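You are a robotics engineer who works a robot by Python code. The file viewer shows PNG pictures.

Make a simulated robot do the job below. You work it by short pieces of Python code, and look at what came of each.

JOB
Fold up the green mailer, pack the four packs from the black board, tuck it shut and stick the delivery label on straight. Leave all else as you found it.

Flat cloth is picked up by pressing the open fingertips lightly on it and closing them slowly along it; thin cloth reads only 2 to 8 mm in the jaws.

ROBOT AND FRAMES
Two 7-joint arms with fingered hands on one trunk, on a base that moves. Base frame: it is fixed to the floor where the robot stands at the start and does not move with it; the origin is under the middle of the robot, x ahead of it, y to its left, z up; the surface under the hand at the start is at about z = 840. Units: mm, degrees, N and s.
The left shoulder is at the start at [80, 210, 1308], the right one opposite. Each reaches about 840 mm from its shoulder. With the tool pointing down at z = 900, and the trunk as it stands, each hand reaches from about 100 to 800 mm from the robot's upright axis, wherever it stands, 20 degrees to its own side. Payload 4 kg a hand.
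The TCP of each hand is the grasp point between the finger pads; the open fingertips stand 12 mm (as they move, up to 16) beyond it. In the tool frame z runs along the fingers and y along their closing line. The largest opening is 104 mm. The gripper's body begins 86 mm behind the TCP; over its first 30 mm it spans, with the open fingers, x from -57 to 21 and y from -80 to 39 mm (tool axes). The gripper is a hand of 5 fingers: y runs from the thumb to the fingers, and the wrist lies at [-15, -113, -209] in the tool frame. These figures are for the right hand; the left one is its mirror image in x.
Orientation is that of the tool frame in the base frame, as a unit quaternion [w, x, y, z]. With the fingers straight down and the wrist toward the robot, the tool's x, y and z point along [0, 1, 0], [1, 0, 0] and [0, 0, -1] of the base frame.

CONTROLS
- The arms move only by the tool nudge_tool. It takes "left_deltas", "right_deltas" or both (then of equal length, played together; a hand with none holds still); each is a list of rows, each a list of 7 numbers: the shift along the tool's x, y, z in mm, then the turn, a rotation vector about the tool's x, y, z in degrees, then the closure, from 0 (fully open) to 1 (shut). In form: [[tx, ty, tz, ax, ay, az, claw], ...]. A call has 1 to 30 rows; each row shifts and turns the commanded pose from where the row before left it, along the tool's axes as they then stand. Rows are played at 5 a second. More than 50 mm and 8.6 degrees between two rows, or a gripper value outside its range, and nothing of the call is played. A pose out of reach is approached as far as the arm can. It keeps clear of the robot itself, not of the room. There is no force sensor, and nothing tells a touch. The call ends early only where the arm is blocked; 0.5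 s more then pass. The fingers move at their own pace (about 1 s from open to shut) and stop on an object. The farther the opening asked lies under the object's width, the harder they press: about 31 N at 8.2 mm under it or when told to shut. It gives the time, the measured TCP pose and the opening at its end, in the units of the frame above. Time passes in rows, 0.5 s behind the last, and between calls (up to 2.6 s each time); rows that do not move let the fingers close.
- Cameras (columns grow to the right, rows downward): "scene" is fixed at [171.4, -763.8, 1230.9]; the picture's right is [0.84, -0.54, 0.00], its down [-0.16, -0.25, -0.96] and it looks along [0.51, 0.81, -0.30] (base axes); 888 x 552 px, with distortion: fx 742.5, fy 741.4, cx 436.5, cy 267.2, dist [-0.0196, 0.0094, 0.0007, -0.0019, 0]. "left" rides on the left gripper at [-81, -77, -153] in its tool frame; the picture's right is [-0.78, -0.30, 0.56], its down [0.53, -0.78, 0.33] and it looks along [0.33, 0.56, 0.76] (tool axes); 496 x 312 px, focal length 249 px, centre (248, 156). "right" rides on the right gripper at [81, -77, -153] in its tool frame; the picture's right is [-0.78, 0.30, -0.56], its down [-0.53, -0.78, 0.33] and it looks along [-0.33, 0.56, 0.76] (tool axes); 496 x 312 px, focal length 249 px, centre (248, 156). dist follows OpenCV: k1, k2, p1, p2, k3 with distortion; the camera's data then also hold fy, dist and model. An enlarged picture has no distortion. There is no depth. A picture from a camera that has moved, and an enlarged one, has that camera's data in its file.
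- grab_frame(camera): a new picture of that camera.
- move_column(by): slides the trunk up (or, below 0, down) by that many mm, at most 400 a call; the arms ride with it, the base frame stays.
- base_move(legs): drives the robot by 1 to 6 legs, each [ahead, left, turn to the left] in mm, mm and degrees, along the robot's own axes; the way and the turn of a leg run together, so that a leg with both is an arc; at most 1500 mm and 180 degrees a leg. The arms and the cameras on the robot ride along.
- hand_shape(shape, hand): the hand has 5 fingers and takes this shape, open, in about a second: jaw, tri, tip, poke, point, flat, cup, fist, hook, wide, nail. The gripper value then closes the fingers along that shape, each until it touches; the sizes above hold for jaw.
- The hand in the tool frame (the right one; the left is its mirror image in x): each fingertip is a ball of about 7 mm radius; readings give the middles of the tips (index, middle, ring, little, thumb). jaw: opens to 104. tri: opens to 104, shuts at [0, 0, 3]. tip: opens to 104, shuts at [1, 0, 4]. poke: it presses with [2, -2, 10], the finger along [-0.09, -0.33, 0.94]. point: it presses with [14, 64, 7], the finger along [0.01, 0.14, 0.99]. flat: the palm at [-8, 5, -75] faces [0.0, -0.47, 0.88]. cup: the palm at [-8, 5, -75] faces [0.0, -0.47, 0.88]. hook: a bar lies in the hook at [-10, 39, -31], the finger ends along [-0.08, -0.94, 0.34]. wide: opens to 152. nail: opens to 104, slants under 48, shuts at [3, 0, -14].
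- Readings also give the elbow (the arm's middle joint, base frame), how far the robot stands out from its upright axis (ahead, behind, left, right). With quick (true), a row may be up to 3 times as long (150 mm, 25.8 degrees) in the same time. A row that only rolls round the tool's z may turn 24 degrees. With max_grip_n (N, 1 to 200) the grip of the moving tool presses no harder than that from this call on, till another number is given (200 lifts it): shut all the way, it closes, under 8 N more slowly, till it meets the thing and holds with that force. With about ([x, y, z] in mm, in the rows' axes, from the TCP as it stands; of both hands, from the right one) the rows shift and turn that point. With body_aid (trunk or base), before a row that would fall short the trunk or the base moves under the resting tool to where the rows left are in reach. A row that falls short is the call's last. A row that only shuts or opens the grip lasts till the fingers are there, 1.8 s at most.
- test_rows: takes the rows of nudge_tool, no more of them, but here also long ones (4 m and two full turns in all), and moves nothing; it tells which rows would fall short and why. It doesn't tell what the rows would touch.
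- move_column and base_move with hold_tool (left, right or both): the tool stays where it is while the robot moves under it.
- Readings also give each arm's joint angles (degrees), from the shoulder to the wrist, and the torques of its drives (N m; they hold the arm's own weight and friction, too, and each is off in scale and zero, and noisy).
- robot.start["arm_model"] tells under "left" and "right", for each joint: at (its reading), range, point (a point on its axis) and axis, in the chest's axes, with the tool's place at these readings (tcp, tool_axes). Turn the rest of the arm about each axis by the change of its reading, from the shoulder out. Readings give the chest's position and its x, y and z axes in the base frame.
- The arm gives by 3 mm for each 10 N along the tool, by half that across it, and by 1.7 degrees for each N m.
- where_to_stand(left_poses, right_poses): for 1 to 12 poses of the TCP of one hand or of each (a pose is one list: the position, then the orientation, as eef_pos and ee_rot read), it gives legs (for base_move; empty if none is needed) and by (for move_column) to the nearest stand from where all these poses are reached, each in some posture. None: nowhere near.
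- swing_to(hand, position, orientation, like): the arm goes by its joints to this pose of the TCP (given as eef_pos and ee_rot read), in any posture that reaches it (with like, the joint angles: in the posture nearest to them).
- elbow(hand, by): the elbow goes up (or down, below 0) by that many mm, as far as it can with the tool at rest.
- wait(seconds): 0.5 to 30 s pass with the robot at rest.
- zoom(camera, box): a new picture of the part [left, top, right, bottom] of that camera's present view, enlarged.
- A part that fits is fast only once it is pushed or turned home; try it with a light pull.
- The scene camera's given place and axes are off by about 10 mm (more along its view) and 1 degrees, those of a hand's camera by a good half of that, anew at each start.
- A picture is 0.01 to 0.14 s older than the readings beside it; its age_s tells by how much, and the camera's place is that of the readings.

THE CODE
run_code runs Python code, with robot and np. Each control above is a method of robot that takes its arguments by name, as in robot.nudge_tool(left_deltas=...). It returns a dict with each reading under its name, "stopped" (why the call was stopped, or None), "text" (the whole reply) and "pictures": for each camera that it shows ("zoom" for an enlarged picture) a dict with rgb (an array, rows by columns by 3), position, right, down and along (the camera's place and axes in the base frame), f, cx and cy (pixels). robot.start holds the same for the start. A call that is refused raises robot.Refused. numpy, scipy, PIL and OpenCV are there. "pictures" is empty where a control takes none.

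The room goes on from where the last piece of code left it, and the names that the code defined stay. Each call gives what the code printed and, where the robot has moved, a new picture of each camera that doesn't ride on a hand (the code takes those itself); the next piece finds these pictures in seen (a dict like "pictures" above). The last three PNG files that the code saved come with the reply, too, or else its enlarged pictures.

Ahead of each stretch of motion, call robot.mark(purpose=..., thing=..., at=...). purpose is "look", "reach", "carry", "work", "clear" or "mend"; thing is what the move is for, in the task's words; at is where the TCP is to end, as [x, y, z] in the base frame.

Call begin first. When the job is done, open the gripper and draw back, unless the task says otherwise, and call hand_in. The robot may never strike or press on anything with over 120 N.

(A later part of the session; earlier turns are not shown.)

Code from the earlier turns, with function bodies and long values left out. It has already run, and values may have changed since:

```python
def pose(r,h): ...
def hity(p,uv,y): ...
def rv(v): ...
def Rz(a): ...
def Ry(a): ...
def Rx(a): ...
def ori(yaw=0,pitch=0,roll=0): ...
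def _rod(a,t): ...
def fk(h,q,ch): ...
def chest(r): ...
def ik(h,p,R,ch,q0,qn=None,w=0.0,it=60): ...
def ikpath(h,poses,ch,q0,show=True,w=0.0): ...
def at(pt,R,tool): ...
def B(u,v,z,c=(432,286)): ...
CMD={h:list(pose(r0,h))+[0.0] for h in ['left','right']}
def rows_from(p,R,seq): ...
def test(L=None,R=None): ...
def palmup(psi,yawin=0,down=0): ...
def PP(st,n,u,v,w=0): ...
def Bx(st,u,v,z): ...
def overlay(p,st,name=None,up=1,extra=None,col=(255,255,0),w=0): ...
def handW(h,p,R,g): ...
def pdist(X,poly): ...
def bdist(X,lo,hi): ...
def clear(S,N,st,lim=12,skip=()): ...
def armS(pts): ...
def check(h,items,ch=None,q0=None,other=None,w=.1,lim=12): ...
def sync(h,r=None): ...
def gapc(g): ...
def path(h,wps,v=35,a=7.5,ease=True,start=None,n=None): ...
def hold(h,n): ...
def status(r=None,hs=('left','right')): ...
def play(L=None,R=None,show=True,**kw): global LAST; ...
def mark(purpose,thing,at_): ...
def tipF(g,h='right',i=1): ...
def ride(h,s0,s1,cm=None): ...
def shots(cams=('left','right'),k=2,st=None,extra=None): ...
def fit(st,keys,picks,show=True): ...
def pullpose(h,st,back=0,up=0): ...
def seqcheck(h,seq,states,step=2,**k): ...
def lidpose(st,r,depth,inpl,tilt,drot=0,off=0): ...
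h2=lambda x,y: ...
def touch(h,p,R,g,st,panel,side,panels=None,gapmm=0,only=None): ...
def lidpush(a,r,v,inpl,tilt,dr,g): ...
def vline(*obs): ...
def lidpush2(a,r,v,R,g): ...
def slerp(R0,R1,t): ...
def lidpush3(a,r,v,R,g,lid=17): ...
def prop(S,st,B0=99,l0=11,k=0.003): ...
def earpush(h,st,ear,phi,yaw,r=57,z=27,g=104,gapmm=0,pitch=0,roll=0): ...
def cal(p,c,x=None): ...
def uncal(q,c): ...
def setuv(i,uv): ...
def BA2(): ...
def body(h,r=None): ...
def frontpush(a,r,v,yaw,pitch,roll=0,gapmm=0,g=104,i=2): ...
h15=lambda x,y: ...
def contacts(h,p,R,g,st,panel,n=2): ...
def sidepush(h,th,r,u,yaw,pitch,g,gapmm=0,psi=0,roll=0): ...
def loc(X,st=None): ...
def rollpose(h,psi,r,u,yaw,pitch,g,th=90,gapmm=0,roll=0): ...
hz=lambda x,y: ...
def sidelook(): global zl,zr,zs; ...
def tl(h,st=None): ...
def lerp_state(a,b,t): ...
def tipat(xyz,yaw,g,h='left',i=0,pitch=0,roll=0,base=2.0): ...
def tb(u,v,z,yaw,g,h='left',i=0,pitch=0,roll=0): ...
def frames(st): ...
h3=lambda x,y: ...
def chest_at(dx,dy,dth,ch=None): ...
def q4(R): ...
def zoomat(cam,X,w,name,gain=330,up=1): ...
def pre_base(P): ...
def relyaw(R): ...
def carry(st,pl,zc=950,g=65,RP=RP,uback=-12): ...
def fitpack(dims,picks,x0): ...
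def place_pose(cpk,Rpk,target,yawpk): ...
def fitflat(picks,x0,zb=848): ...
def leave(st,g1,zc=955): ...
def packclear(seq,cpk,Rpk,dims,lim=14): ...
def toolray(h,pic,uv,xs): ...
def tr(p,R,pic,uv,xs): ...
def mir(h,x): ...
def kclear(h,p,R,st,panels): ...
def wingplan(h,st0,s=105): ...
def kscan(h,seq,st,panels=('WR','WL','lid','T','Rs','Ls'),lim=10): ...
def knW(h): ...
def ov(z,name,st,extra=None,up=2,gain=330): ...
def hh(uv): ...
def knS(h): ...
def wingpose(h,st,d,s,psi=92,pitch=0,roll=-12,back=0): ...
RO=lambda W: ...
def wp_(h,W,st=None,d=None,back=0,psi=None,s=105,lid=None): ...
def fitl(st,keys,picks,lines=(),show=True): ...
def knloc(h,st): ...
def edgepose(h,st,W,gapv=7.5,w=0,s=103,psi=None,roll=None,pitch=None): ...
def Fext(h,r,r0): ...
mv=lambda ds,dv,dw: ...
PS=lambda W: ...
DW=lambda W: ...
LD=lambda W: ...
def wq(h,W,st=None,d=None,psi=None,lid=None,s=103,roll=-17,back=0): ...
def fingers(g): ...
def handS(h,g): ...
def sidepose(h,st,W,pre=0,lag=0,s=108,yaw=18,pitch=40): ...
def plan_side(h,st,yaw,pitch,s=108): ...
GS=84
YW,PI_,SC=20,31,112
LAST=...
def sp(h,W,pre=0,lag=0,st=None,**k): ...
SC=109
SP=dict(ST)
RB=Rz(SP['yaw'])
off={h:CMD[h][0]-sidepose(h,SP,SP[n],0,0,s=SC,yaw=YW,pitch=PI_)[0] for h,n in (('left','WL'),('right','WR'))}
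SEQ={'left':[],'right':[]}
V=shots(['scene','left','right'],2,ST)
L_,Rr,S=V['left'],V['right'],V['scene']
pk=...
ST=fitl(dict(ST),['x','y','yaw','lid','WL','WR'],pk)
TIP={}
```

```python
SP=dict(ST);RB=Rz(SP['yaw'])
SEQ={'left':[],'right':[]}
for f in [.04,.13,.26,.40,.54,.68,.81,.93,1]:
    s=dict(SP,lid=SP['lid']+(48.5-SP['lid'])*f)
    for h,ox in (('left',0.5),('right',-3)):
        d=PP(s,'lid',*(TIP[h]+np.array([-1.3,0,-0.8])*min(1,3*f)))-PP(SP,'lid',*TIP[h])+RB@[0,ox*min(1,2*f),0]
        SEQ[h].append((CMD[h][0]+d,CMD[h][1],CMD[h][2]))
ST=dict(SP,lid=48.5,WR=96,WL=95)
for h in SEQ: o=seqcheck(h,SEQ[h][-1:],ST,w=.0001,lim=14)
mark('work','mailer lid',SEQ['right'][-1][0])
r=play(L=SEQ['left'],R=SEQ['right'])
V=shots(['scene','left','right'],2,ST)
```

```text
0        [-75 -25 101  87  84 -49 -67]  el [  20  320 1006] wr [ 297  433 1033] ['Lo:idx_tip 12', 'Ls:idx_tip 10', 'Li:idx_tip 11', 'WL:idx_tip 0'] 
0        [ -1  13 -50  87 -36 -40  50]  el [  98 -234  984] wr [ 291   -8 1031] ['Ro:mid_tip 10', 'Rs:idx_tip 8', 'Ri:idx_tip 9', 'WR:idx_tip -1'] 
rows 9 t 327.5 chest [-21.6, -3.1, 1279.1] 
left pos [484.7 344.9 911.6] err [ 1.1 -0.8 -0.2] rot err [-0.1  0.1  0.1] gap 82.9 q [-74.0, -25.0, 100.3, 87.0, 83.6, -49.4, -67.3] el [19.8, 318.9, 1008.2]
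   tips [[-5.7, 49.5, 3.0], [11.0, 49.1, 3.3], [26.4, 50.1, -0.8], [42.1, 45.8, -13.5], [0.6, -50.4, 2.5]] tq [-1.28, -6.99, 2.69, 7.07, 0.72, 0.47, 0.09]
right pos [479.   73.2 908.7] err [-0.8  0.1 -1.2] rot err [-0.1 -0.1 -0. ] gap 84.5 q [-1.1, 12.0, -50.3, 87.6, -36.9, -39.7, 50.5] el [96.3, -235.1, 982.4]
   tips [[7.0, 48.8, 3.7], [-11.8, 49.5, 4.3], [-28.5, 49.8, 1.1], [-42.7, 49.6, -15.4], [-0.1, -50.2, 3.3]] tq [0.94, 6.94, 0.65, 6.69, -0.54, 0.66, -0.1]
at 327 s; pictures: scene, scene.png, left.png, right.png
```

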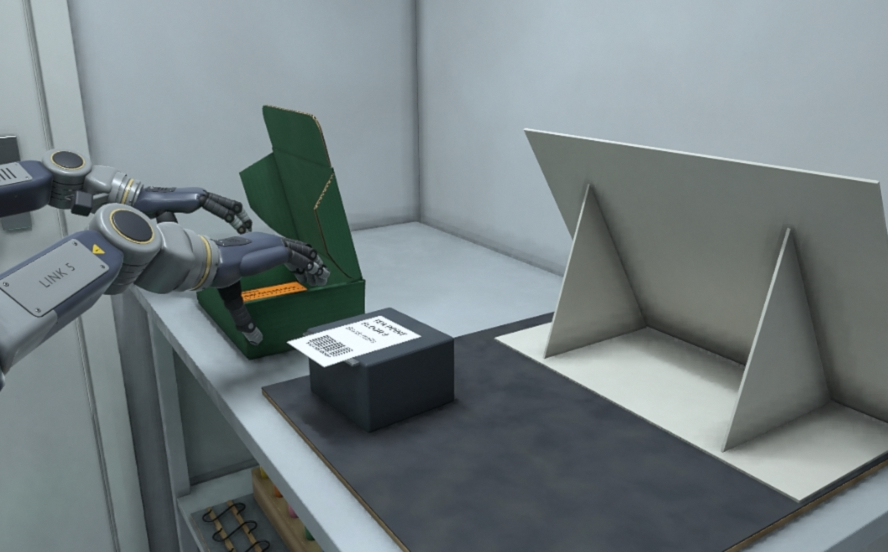

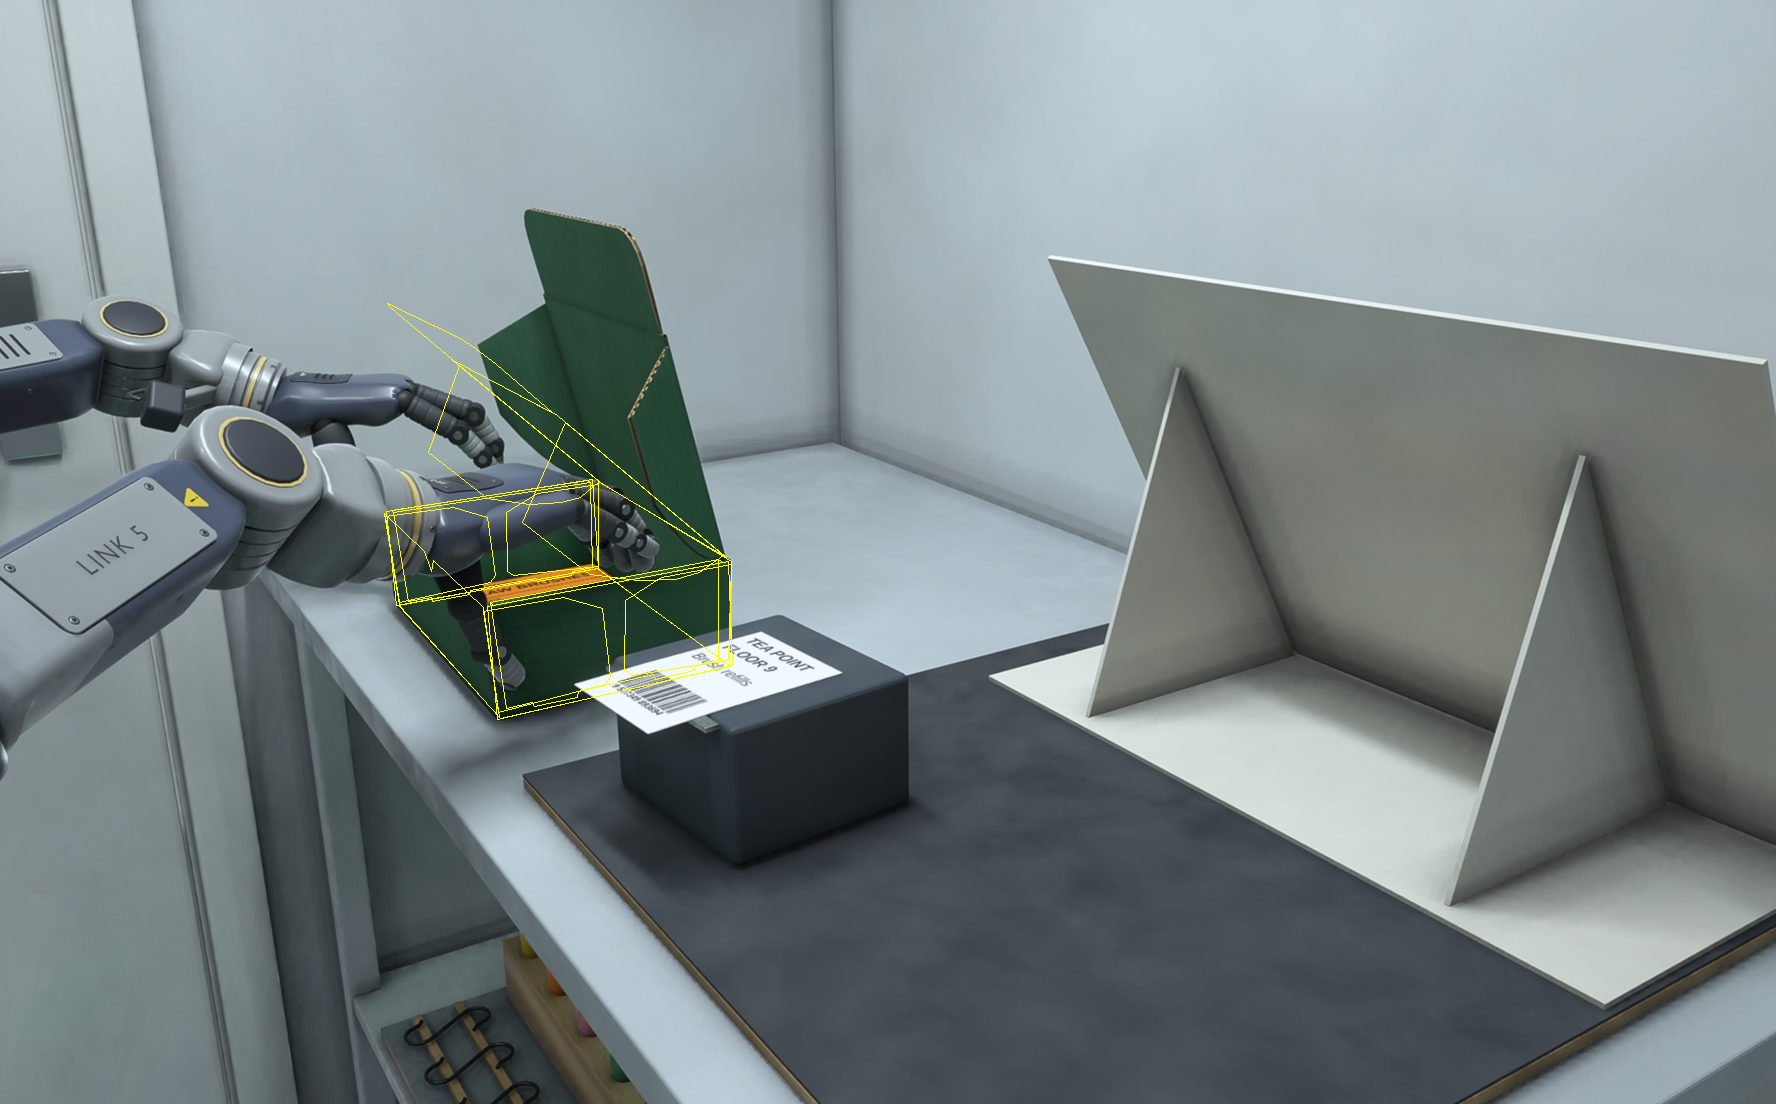

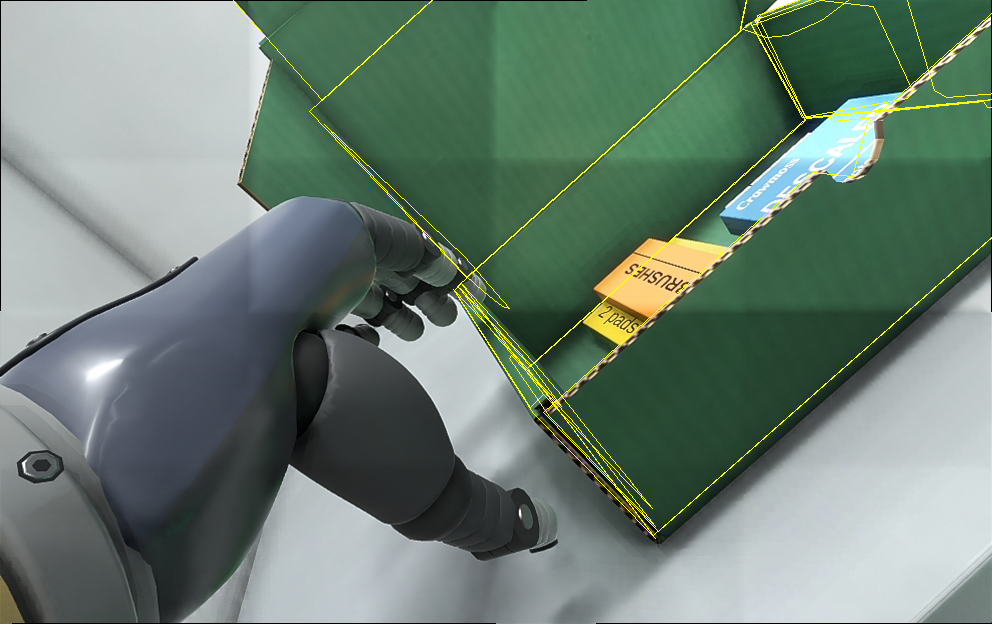

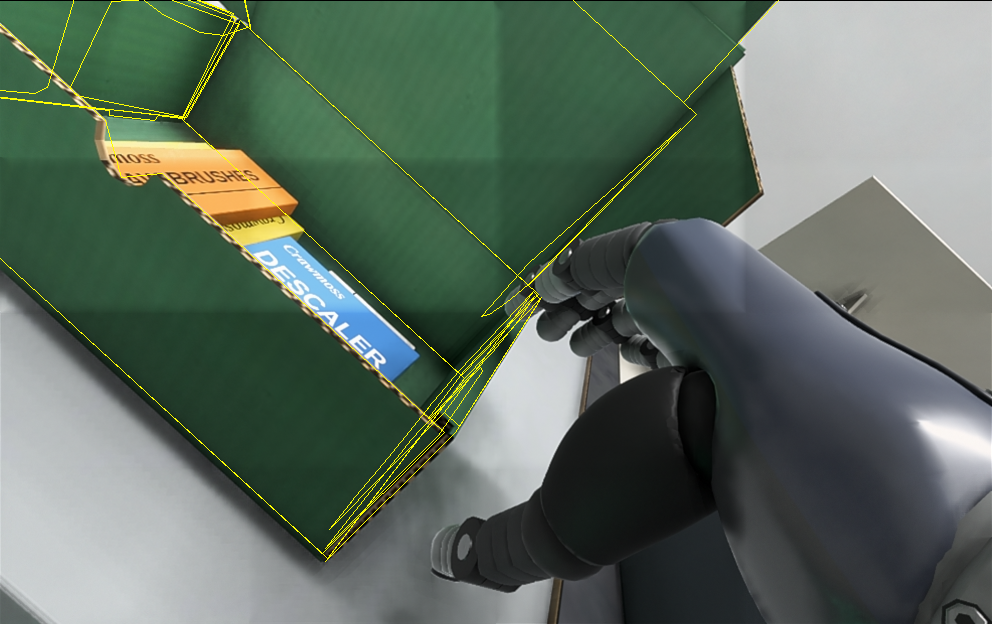

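```python
L_,Rr,S=V['left'],V['right'],V['scene']
pk=[('WL',(277.5,176,1.5),L_,(241,184)),('WR',(277.5,-176,1.5),Rr,(759,193)),('WL',(299.5,112,1.5),L_,(272,60)),('WR',(299.5,-112,1.5),Rr,(730,67)),('lid',(307,112.5,0),L_,(259,47)),('lid',(307,-112.5,0),Rr,(745,52)),
    ('Lo',(-80.5,123,-1.5),L_,(657,543)),('Ro',(-80.5,-123,-1.5),Rr,(324,561)),('Ro',(-80.5,-123,-1.5),S,(501,718)),('WL',(277.5,176,1.5),S,(478,346)),('lid',(307,-112.5,0),S,(666,336)),('WR',(277.5,-176,0),S,(629,419)),('Ro',(80.5,-197,-1.5),S,(731,562))]
ST=fitl(dict(SP,WL=52,WR=52),['x','y','yaw','lid','WL','WR'],pk)
SP=dict(ST);RB=Rz(SP['yaw'])
def tippose(h,st,W,d,s,pre=0,yaw=35,pitch=31,back=0):
    sg=1 if h=='right' else -1;n='WR' if h=='right' else 'WL';s2=dict(st,**{n:W})
    R=Rz(st['yaw'])@ori(sg*yaw,pitch,0)
    X=PP(s2,n,152+s,-sg*(112+d),-8.7-back)+Rz(st['yaw'])@np.array([0,sg*pre,0])
    return X-R@tipF(GS,h,0),R,gapc(GS)
DT=lambda W: 23-7.2*np.radians(W-52)
for h,n in (('left','WL'),('right','WR')):
    it=[]
    for W,lid in [(SP[n],SP['lid']),(70,SP['lid']),(100,SP['lid']),(100,35),(100,52)]:
        s2=dict(SP,lid=lid,**{n:W});p,R,c=tippose(h,s2,W,DT(W),120);it.append((str(W),p,R,GS,s2));print(h,W,loc(p).round(0),contacts(h,p,R,GS,s2,n,2))
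    o=check(h,it,w=.0001,lim=12)
```

```text
{'x': 520.31, 'y': 207.7, 'yaw': -0.9, 'lid': 16.88, 'WL': 49.24, 'WR': 52.53} res [1.2 1.2 2.3 0.8 1.8 1.1 0.9 2.7 1.8 0.5 0.6 0.7 1. ] []
left 49.24 [ 13. 164. 165.] [('idx_tip', [272.0, 135.0, -9.0], np.float64(-0.0)), ('idx', [275.0, 136.0, -9.0], np.float64(0.0))]
left 70 [  9. 157. 164.] [('idx_tip', [272.0, 133.0, -9.0], np.float64(0.0)), ('idx', [275.0, 134.0, -9.0], np.float64(0.3))]
left 100 [  7. 148. 164.] [('idx_tip', [272.0, 129.0, -9.0], np.float64(-0.0)), ('idx', [275.0, 129.0, -9.0], np.float64(0.7))]
left 100 [-26. 148. 144.] [('idx_tip', [272.0, 129.0, -9.0], np.float64(0.0)), ('idx', [275.0, 129.0, -9.0], np.float64(0.5))]
left 100 [-50. 148. 117.] [('idx_tip', [272.0, 129.0, -9.0], np.float64(-0.0)), ('idx', [275.0, 128.0, -9.0], np.float64(0.4))]
49.24    [-99 -49 116  72 103 -60 -68]  el [  93  424 1078] wr [ 379  504 1127] ['WL:idx_tip -0', 'handle:fore 19'] 
70       [-98 -49 115  74 103 -60 -67]  el [  88  421 1074] wr [ 374  497 1126] ['WL:idx_tip 0', 'handle:fore 22'] 
100      [-97 -48 114  77 101 -59 -66]  el [  85  418 1071] wr [ 373  488 1126] ['lid:mid 9', 'WL:idx_tip -0', 'handle:fore 29'] 
100      [-90 -43 111  81 100 -62 -68]  el [  56  402 1054] wr [ 340  488 1106] ['lid:mid 9', 'WL:idx_tip 0', 'handle:fore 25'] 
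100      [-84 -38 109  81  99 -64 -73]  el [  37  382 1040] wr [ 316  489 1080] ['lid:idx 6', 'WL:idx_tip -0', 'handle:fore 23'] 
right 52.53 [  12. -163.  165.] [('idx_tip', [272.0, -135.0, -9.0], np.float64(0.0)), ('idx', [275.0, -136.0, -9.0], np.float64(0.1))]
right 70 [   9. -157.  164.] [('idx_tip', [272.0, -133.0, -9.0], np.float64(-0.0)), ('idx', [275.0, -134.0, -9.0], np.float64(0.3))]
right 100 [   7. -148.  164.] [('idx_tip', [272.0, -129.0, -9.0], np.float64(-0.0)), ('idx', [275.0, -129.0, -9.0], np.float64(0.7))]
right 100 [ -26. -148.  144.] [('idx_tip', [272.0, -129.0, -9.0], np.float64(-0.0)), ('idx', [275.0, -129.0, -9.0], np.float64(0.5))]
right 100 [ -50. -148.  117.] [('idx_tip', [272.0, -129.0, -9.0], np.float64(-0.0)), ('idx', [275.0, -128.0, -9.0], np.float64(0.4))]
52.53    [ 15  29 -55  94  14 -42  11]  el [ 168 -274 1011] wr [ 369  -83 1127] ['WR:idx_tip 0'] 
70       [ 14  28 -54  94  12 -42  12]  el [ 167 -270 1010] wr [ 365  -77 1126] ['WR:idx_tip -0'] 
100      [ 12  28 -53  93  10 -42  14]  el [ 169 -265 1010] wr [ 364  -67 1126] ['lid:mid 9', 'WR:idx_tip -0'] 
100      [ 14  20 -55  97   6 -41  12]  el [ 129 -259  994] wr [ 331  -67 1106] ['lid:mid 9', 'WR:idx_tip -0'] 
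100      [ 16  12 -56  98   2 -37   8]  el [  89 -250  984] wr [ 307  -67 1080] ['lid:idx 6', 'WR:idx_tip -0']
at 327 s; pictures: none, as the robot has not moved
```

```python
YT=32
def tipat(h,u,v,z,yaw,pitch=31,g=None):
    g=g or GS;sg=1 if h=='right' else -1;R=RB@ori(sg*yaw,pitch,0);return Bx(SP,u,-sg*v,z)-R@tipF(g,h,0),R,gapc(g)
SEQ={}
for h,n in (('left','WL'),('right','WR')):
    e=0 if h=='left' else -3
    wps=[tipat(h,-8,148+e,103,20)+(18,),tipat(h,-6,168+e,140,19)+(22,),tipat(h,28,166+e,182,22)+(20,),tippose(h,SP,SP[n],23,120,yaw=YT-2,back=11)+(12,),tippose(h,SP,SP[n],23,120,yaw=YT,back=1.5)+(6,)]
    SEQ[h]=path(h,wps,n=13)
    o=seqcheck(h,SEQ[h],SP,step=1,w=.0001,lim=10)
```

```text
0        [-75 -26 101  86  85 -50 -68]  el [  19  324 1008] wr [ 295  439 1033] [] 
1        [-75 -28 103  85  87 -51 -69]  el [  18  330 1011] wr [ 292  452 1037] [] 
2        [-76 -30 104  84  89 -52 -69]  el [  18  340 1016] wr [ 290  466 1044] [] 
3        [-77 -33 106  85  89 -53 -66]  el [  18  353 1023] wr [ 289  477 1063] ['handle:fore 23'] 
4        [-78 -35 107  87  89 -53 -62]  el [  19  364 1030] wr [ 291  480 1083] ['handle:fore 20'] 
5        [-81 -38 108  87  90 -53 -59]  el [  26  379 1039] wr [ 301  482 1101] ['WL:idx_tip 10', 'handle:fore 23'] 
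6        [-85 -42 110  85  91 -52 -57]  el [  40  395 1050] wr [ 319  486 1116] ['WL:idx 6', 'handle:fore 23'] 
7        [-89 -44 112  83  93 -53 -57]  el [  53  406 1058] wr [ 334  491 1123] ['handle:fore 22'] 
8        [-93 -46 113  80  96 -54 -59]  el [  68  413 1065] wr [ 351  493 1127] [] 
9        [-96 -48 115  77  98 -55 -62]  el [  82  419 1071] wr [ 367  494 1129] ['handle:fore 24'] 
10       [-98 -48 115  75 100 -56 -63]  el [  88  420 1073] wr [ 374  495 1129] ['WL:idx 9', 'handle:fore 24'] 
11       [-98 -48 115  75 100 -57 -64]  el [  87  420 1073] wr [ 373  495 1128] ['WL:idx 4', 'handle:fore 24'] 
12       [-97 -48 115  76 100 -58 -64]  el [  86  419 1072] wr [ 372  495 1128] ['WL:idx 1', 'handle:fore 24'] 
0        [  0  11 -50  88 -36 -39  48]  el [  90 -235  982] wr [ 289  -14 1031] ['Ro:idx_tip 10', 'Rs:idx_tip 8', 'Ri:idx_tip 10'] 
1        [  2   8 -49  91 -34 -38  44]  el [  75 -235  981] wr [ 284  -26 1035] [] 
2        [  5   6 -48  95 -30 -37  38]  el [  62 -234  980] wr [ 282  -39 1044] [] 
3        [  6   5 -47  98 -27 -40  33]  el [  58 -234  979] wr [ 281  -50 1061] [] 
4        [  6   6 -47 101 -24 -43  30]  el [  63 -235  980] wr [ 282  -55 1081] [] 
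5        [  5  10 -46 102 -20 -46  29]  el [  81 -237  981] wr [ 291  -57 1099] ['WR:idx_tip 9'] 
6        [  5  14 -45 102 -15 -48  26]  el [ 104 -240  985] wr [ 308  -61 1115] ['WR:idx 6'] 
7        [  6  18 -45 100 -10 -48  23]  el [ 120 -243  989] wr [ 323  -66 1123] [] 
8        [  7  21 -45  98  -4 -47  20]  el [ 135 -246  994] wr [ 340  -70 1126] [] 
9        [  7  24 -45  95   2 -45  16]  el [ 150 -250  999] wr [ 356  -73 1128] [] 
10       [  8  25 -45  94   6 -44  13]  el [ 156 -252 1002] wr [ 363  -74 1128] ['WR:idx 9'] 
11       [  8  25 -45  94   8 -44  11]  el [ 156 -252 1002] wr [ 363  -74 1128] ['WR:idx 4'] 
12       [  7  25 -45  94   8 -44  11]  el [ 154 -251 1001] wr [ 362  -74 1127] ['WR:idx_tip 2']
at 327 s; pictures: none, as the robot has not moved
```

```python
mark('mend','mailer lid wings',SEQ['right'][-1][0])
r=play(L=SEQ['left'],R=SEQ['right'])
TL0=r['left_joint torques'];TR0=r['right_joint torques']
V=shots(['scene','left','right'],2,SP)
```

```text
rows 13 t 330.4 chest [-20.9, -3.9, 1279.3] 
left pos [ 534.8  369.6 1006.5] err [-1.  -0.9 -0.2] rot err [-0.2 -0.1  0.2] gap 82.9 q [-96.5, -47.4, 114.8, 76.7, 100.1, -57.7, -64.1] el [84.8, 416.6, 1072.7]
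   tips [[-5.7, 49.5, 3.0], [11.0, 49.1, 3.3], [26.4, 50.1, -0.8], [41.0, 47.0, -14.4], [0.6, -50.4, 2.5]] tq [-0.97, -11.62, 3.71, 5.36, 0.85, 0.44, 0.1]
right pos [ 526.7   44.7 1005.1] err [-2.7 -0.4 -1.3] rot err [-0.1  0.  -0.2] gap 84.5 q [12.1, 26.3, -52.2, 95.1, 6.5, -43.8, 15.6] el [162.3, -263.1, 1005.1]
   tips [[7.0, 48.8, 3.7], [-11.8, 49.5, 4.3], [-28.5, 49.8, 1.1], [-42.7, 49.6, -15.4], [-0.1, -50.2, 3.3]] tq [1.26, 7.96, 1.65, 6.11, -0.26, 1.28, -0.09]
at 330 s; pictures: scene, scene.png, left.png, right.png
```

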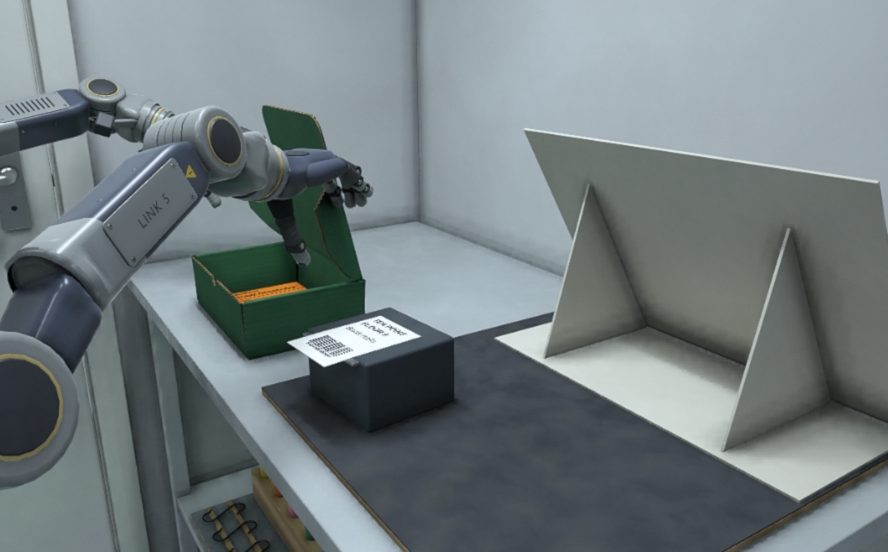

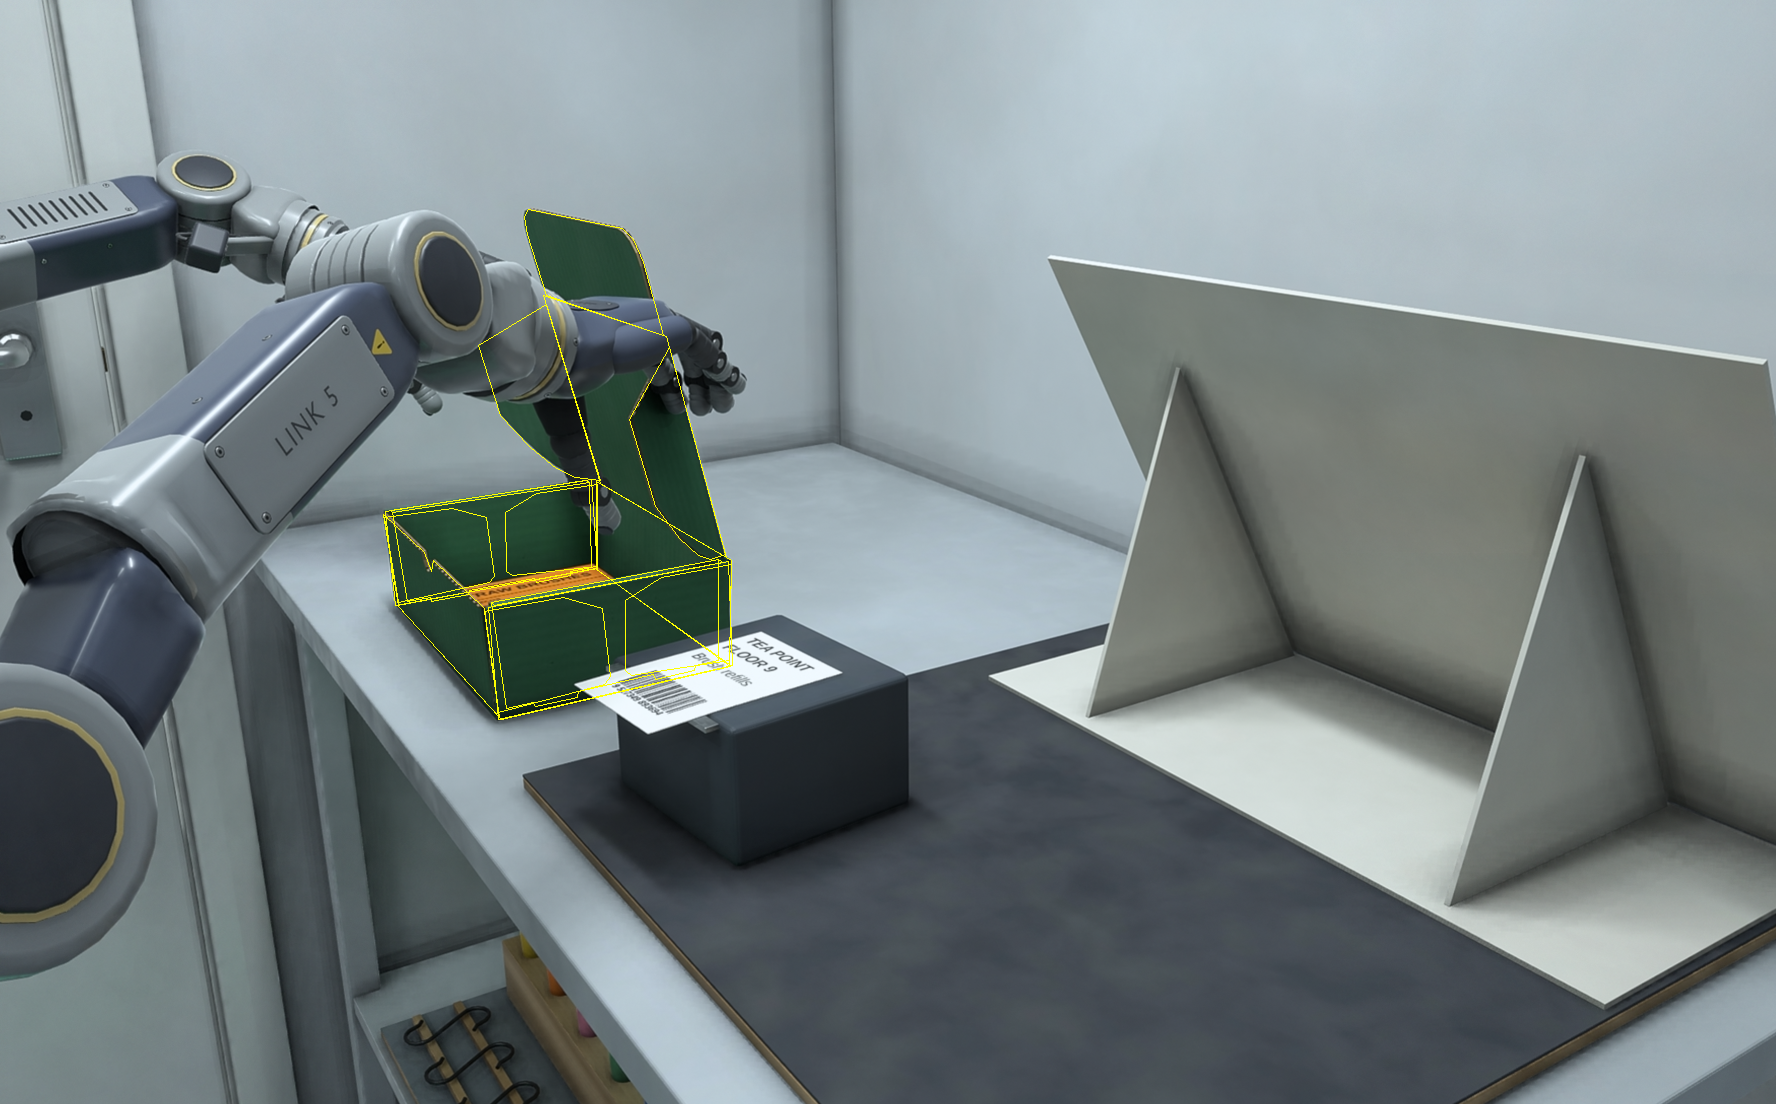

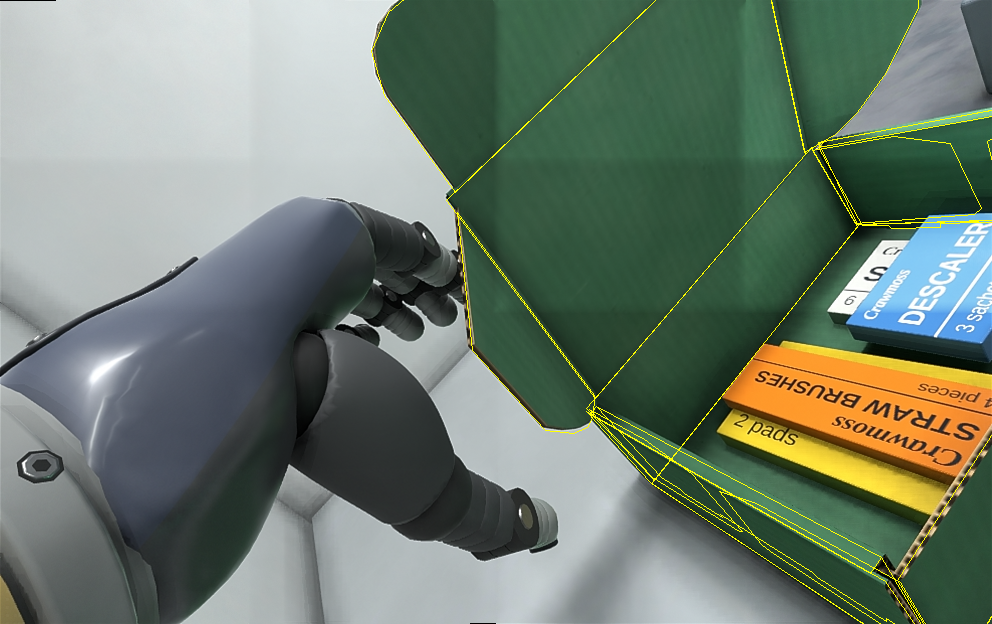

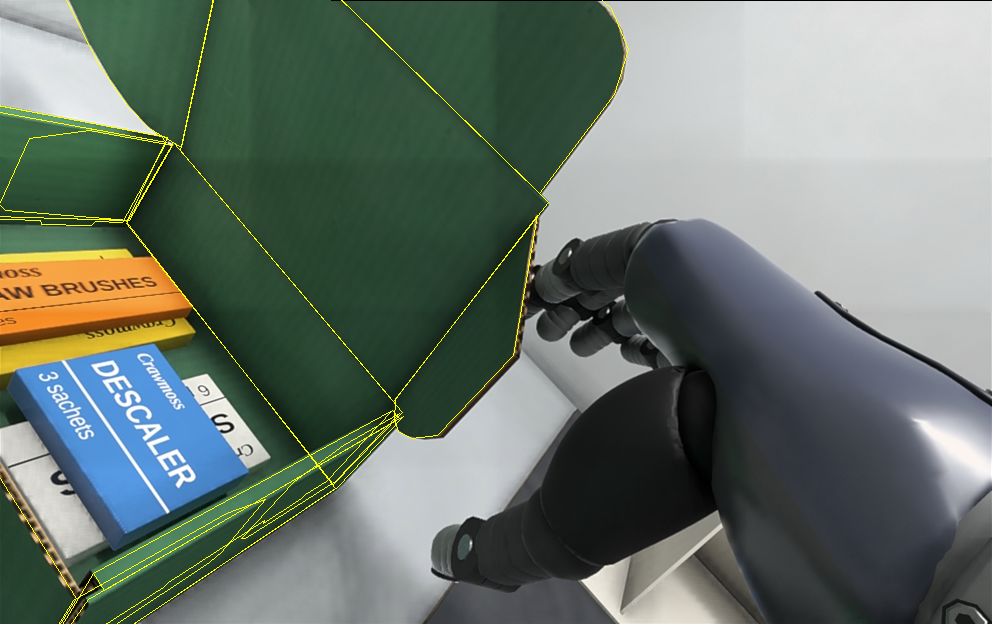

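```python
SEQ={'left':[],'right':[]}
for f in [0,.15,.35,.55,.75,.9,1]:
    for h,n,dx in (('left','WL',1.0),('right','WR',2.4)):
        W=SP[n]+(98-SP[n])*f;p,R,c=tippose(h,SP,W,DT(W),120,pre=3*f,yaw=YT);SEQ[h].append((p+[dx,0,0],R,c))
mark('work','mailer lid wings',SEQ['right'][-1][0])
r=play(L=SEQ['left'],R=SEQ['right'])
print(Fext('left',LAST,TL0).round(1),Fext('right',LAST,TR0).round(1))
ST=dict(SP,WL=98,WR=98)
V=shots(['scene','left','right'],2,ST)
```

```text
rows 7 t 332.2 chest [-21.2, -4.0, 1279.3] 
left pos [ 529.9  353.2 1005.7] err [0.8 2.1 0.7] rot err [-0.1 -0.1  1. ] gap 82.1 q [-94.4, -45.3, 112.6, 81.2, 97.2, -55.8, -61.1] el [74.8, 410.0, 1061.5]
   tips [[-4.6, 47.0, 3.5], [11.0, 49.1, 3.3], [26.4, 50.1, -0.8], [41.0, 47.0, -14.4], [0.6, -50.4, 2.5]] tq [-4.52, -9.09, 1.49, 7.62, 1.64, -0.63, 0.11]
right pos [ 526.2   61.7 1004.1] err [ 0.2 -2.4 -0.9] rot err [ 0.2 -0.2 -0.6] gap 83.8 q [8.1, 26.8, -51.2, 93.8, 2.6, -43.9, 19.7] el [165.1, -258.6, 1007.3]
   tips [[4.1, 47.5, 3.2], [-11.8, 49.5, 4.3], [-28.5, 49.8, 1.1], [-42.7, 49.6, -15.4], [-0.1, -50.2, 3.3]] tq [-2.57, 7.67, -0.07, 6.52, 0.49, 1.83, 0.01]
[0.2 8.  0.4] [-1.7 -8.2  0.5]
at 333 s; pictures: scene, scene.png, left.png, right.png
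```

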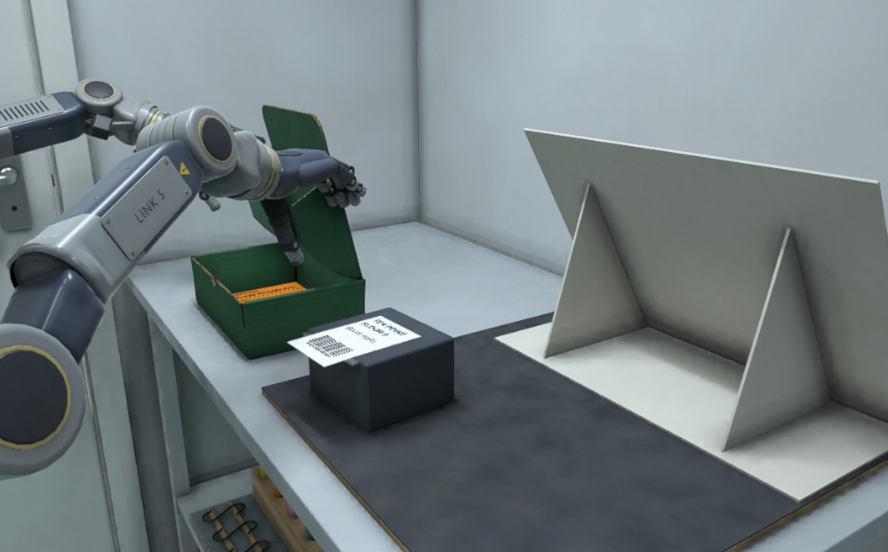

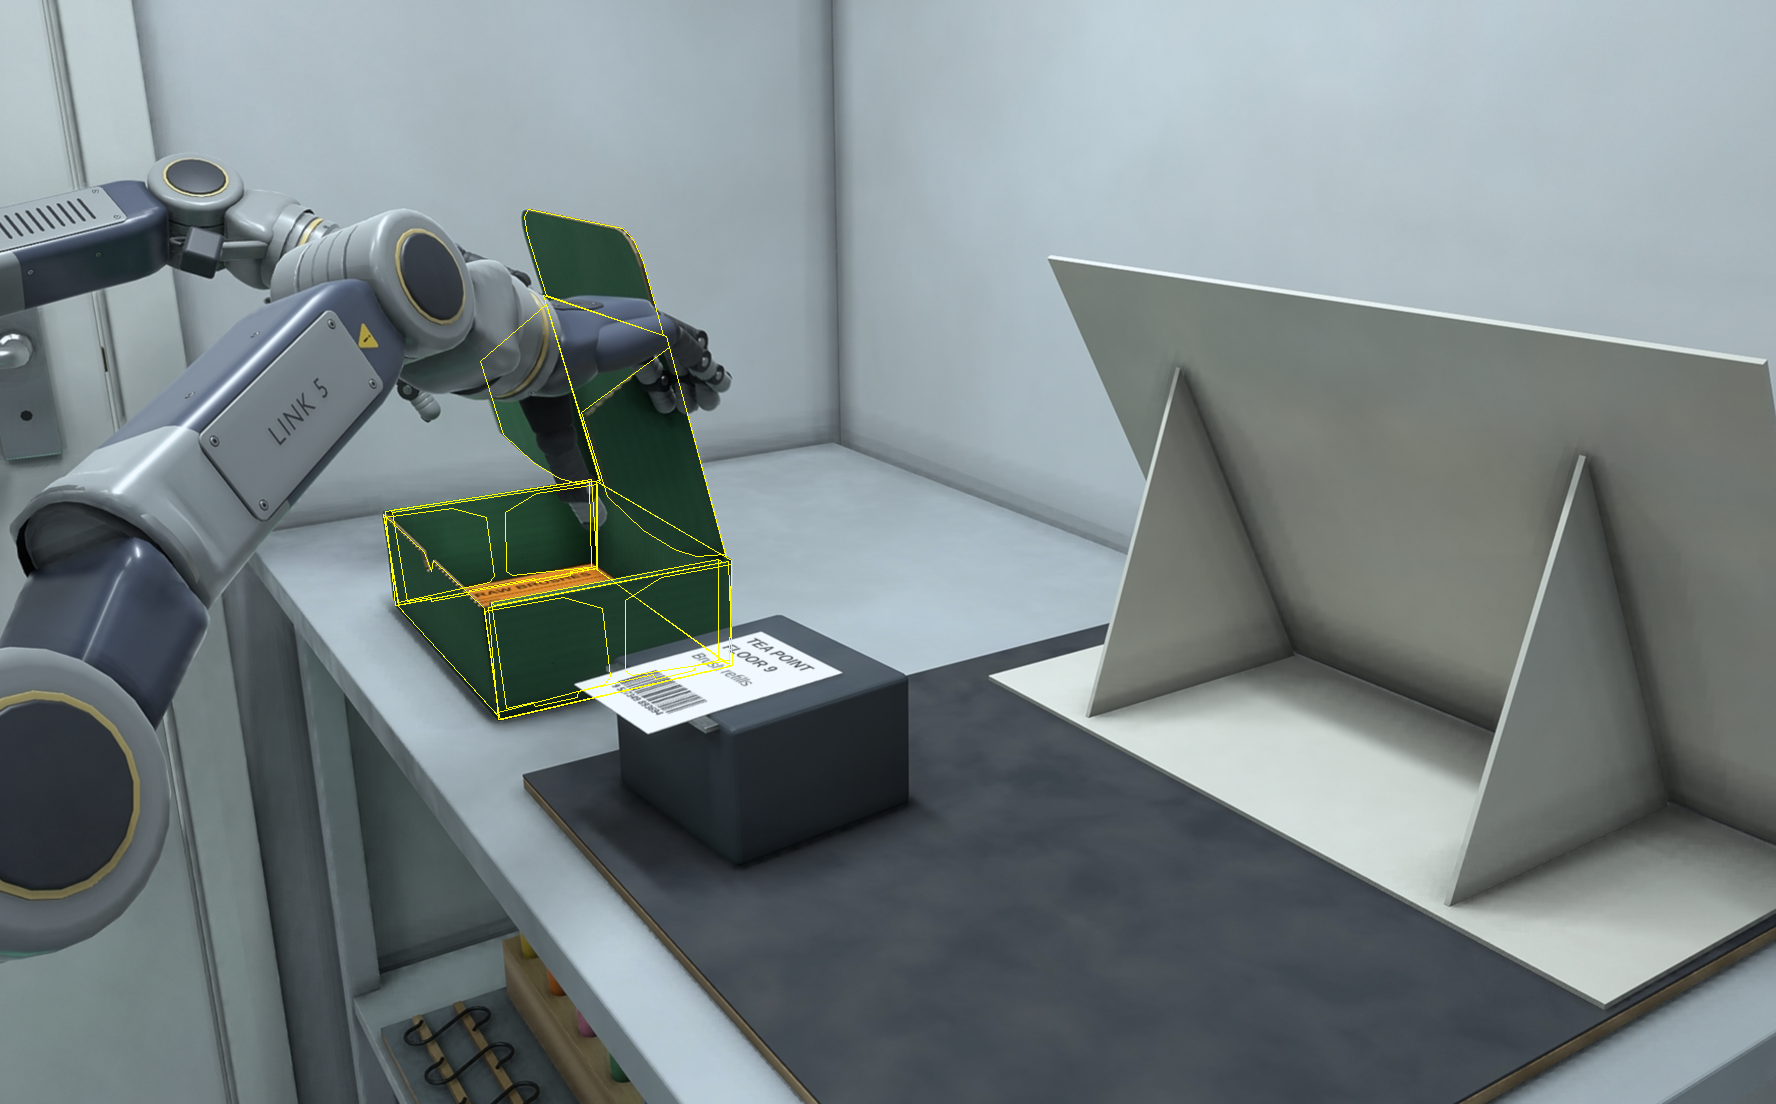

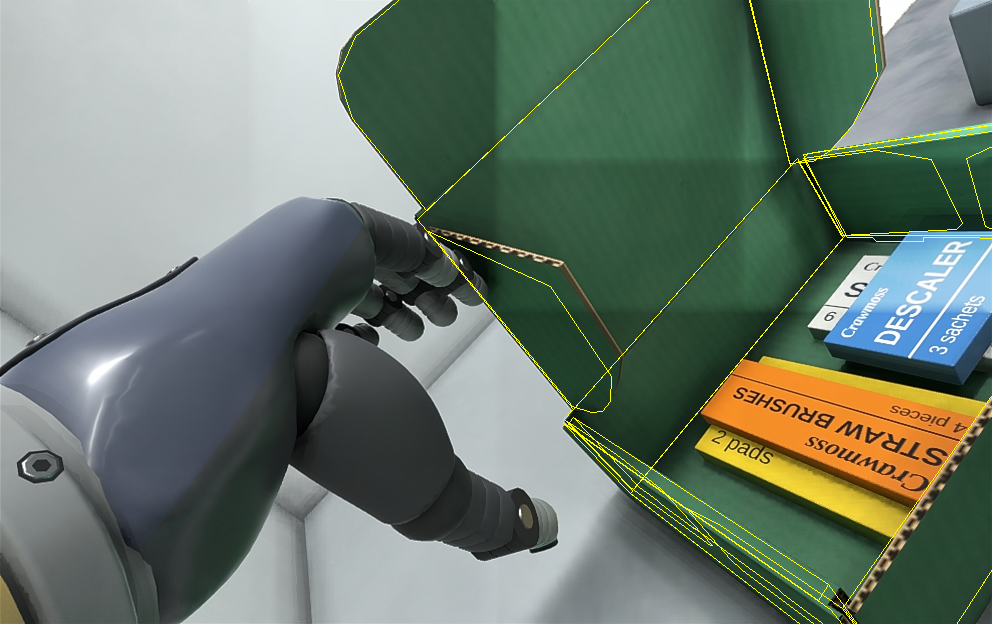

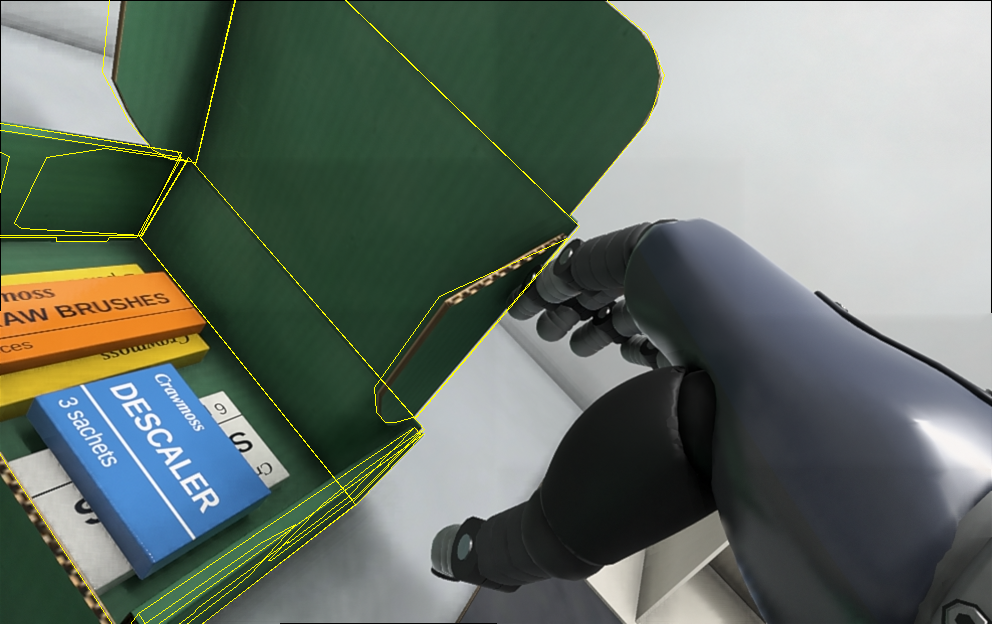

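```python
L_,Rr,S=V['left'],V['right'],V['scene']
pk=[('WL',(277.5,176,0),L_,(562,265)),('WR',(277.5,-176,0),Rr,(446,303)),('WL',(220,176,0),L_,(621,355)),('WL',(220,176,0),Rr,(113,78)),('lid',(307,112.5,0),L_,(417,214)),('lid',(307,-112.5,0),Rr,(577,221)),
    ('Lo',(80.5,197,-1.5),L_,(563,428)),('Ro',(80.5,-197,-1.5),Rr,(423,434)),('Ro',(-80.5,-123,-1.5),S,(501,718)),('WR',(277.5,-176,0),S,(588,414))]
SP=fitl(dict(ST),['x','y','yaw','lid','WL','WR'],pk);RB=Rz(SP['yaw'])
for h,n in (('left','WL'),('right','WR')):
    p,R=pose(LAST,h);T=frames(SP)[n];tp=p+R@np.array(LAST[h+'_fingertips'][0])
    print(h,(T[0].T@(tp-T[1])-[152,0,0]).round(1))
    T=frames(SP)['lid'];TIP[h]=T[0].T@(tp-T[1])
C0={h:list(CMD[h]) for h in CMD};S0=dict(SP)
def lower(lids):
    out={'left':[],'right':[]}
    for l in lids:
        f=min(1,(l-S0['lid'])/8);s=dict(S0,lid=l)
        for h,ox in (('left',0),('right',0.6)):
            d=PP(s,'lid',*(TIP[h]+np.array([-0.8,0,0])*f))-PP(S0,'lid',*TIP[h])+RB@[0,ox*f,0]
            out[h].append((C0[h][0]+d,C0[h][1],C0[h][2]))
    return out
SEQ=lower(SP['lid']+np.array([1.2,4,8,12,16,19,20.5]))
mark('work','mailer lid',SEQ['right'][-1][0])
r=play(L=SEQ['left'],R=SEQ['right'])
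print(Fext('left',LAST,TL0).round(1),Fext('right',LAST,TR0).round(1))
ST=dict(SP,lid=SP['lid']+20.5)
V=shots(['scene','left','right'],2,ST)
```

```text
{'x': 518.82, 'y': 208.09, 'yaw': -0.14, 'lid': 15.96, 'WL': 106.34, 'WR': 94.1} res [0.6 1.7 2.  1.6 2.8 1.5 0.6 1.3 1.9 2.3] []
left [118.6 125.2 -11.3]
right [ 118.  -129.3  -10.6]
rows 7 t 335.3 chest [-21.4, -4.1, 1279.3] 
left pos [492.3 351.3 983.5] err [-0.3  0.1  0.3] rot err [-0.2 -0.   0.3] gap 82.6 q [-85.9, -39.9, 109.1, 85.2, 96.1, -59.0, -65.0] el [43.0, 388.1, 1045.6]
   tips [[-7.5, 50.0, 3.6], [11.0, 49.1, 3.3], [26.4, 50.1, -0.8], [41.0, 47.0, -14.4], [0.6, -50.4, 2.5]] tq [-2.37, -9.36, 2.68, 5.99, 1.1, 0.03, 0.08]
right pos [490.1  64.2 983.4] err [ 0.1 -0.6  0.9] rot err [ 0.2 -0.   0. ] gap 83.1 q [9.8, 17.9, -52.8, 97.9, -2.7, -42.0, 18.2] el [122.2, -250.1, 995.0]
   tips [[6.3, 50.0, 2.8], [-11.8, 49.5, 4.3], [-28.5, 49.8, 1.1], [-42.7, 49.6, -15.4], [-0.1, -50.2, 3.3]] tq [0.23, 6.44, 0.1, 6.29, 0.15, 1.2, -0.11]
[-0.9  3.7  1.2] [5.1 0.5 0.6]
at 336 s; pictures: scene, scene.png, left.png, right.png
```

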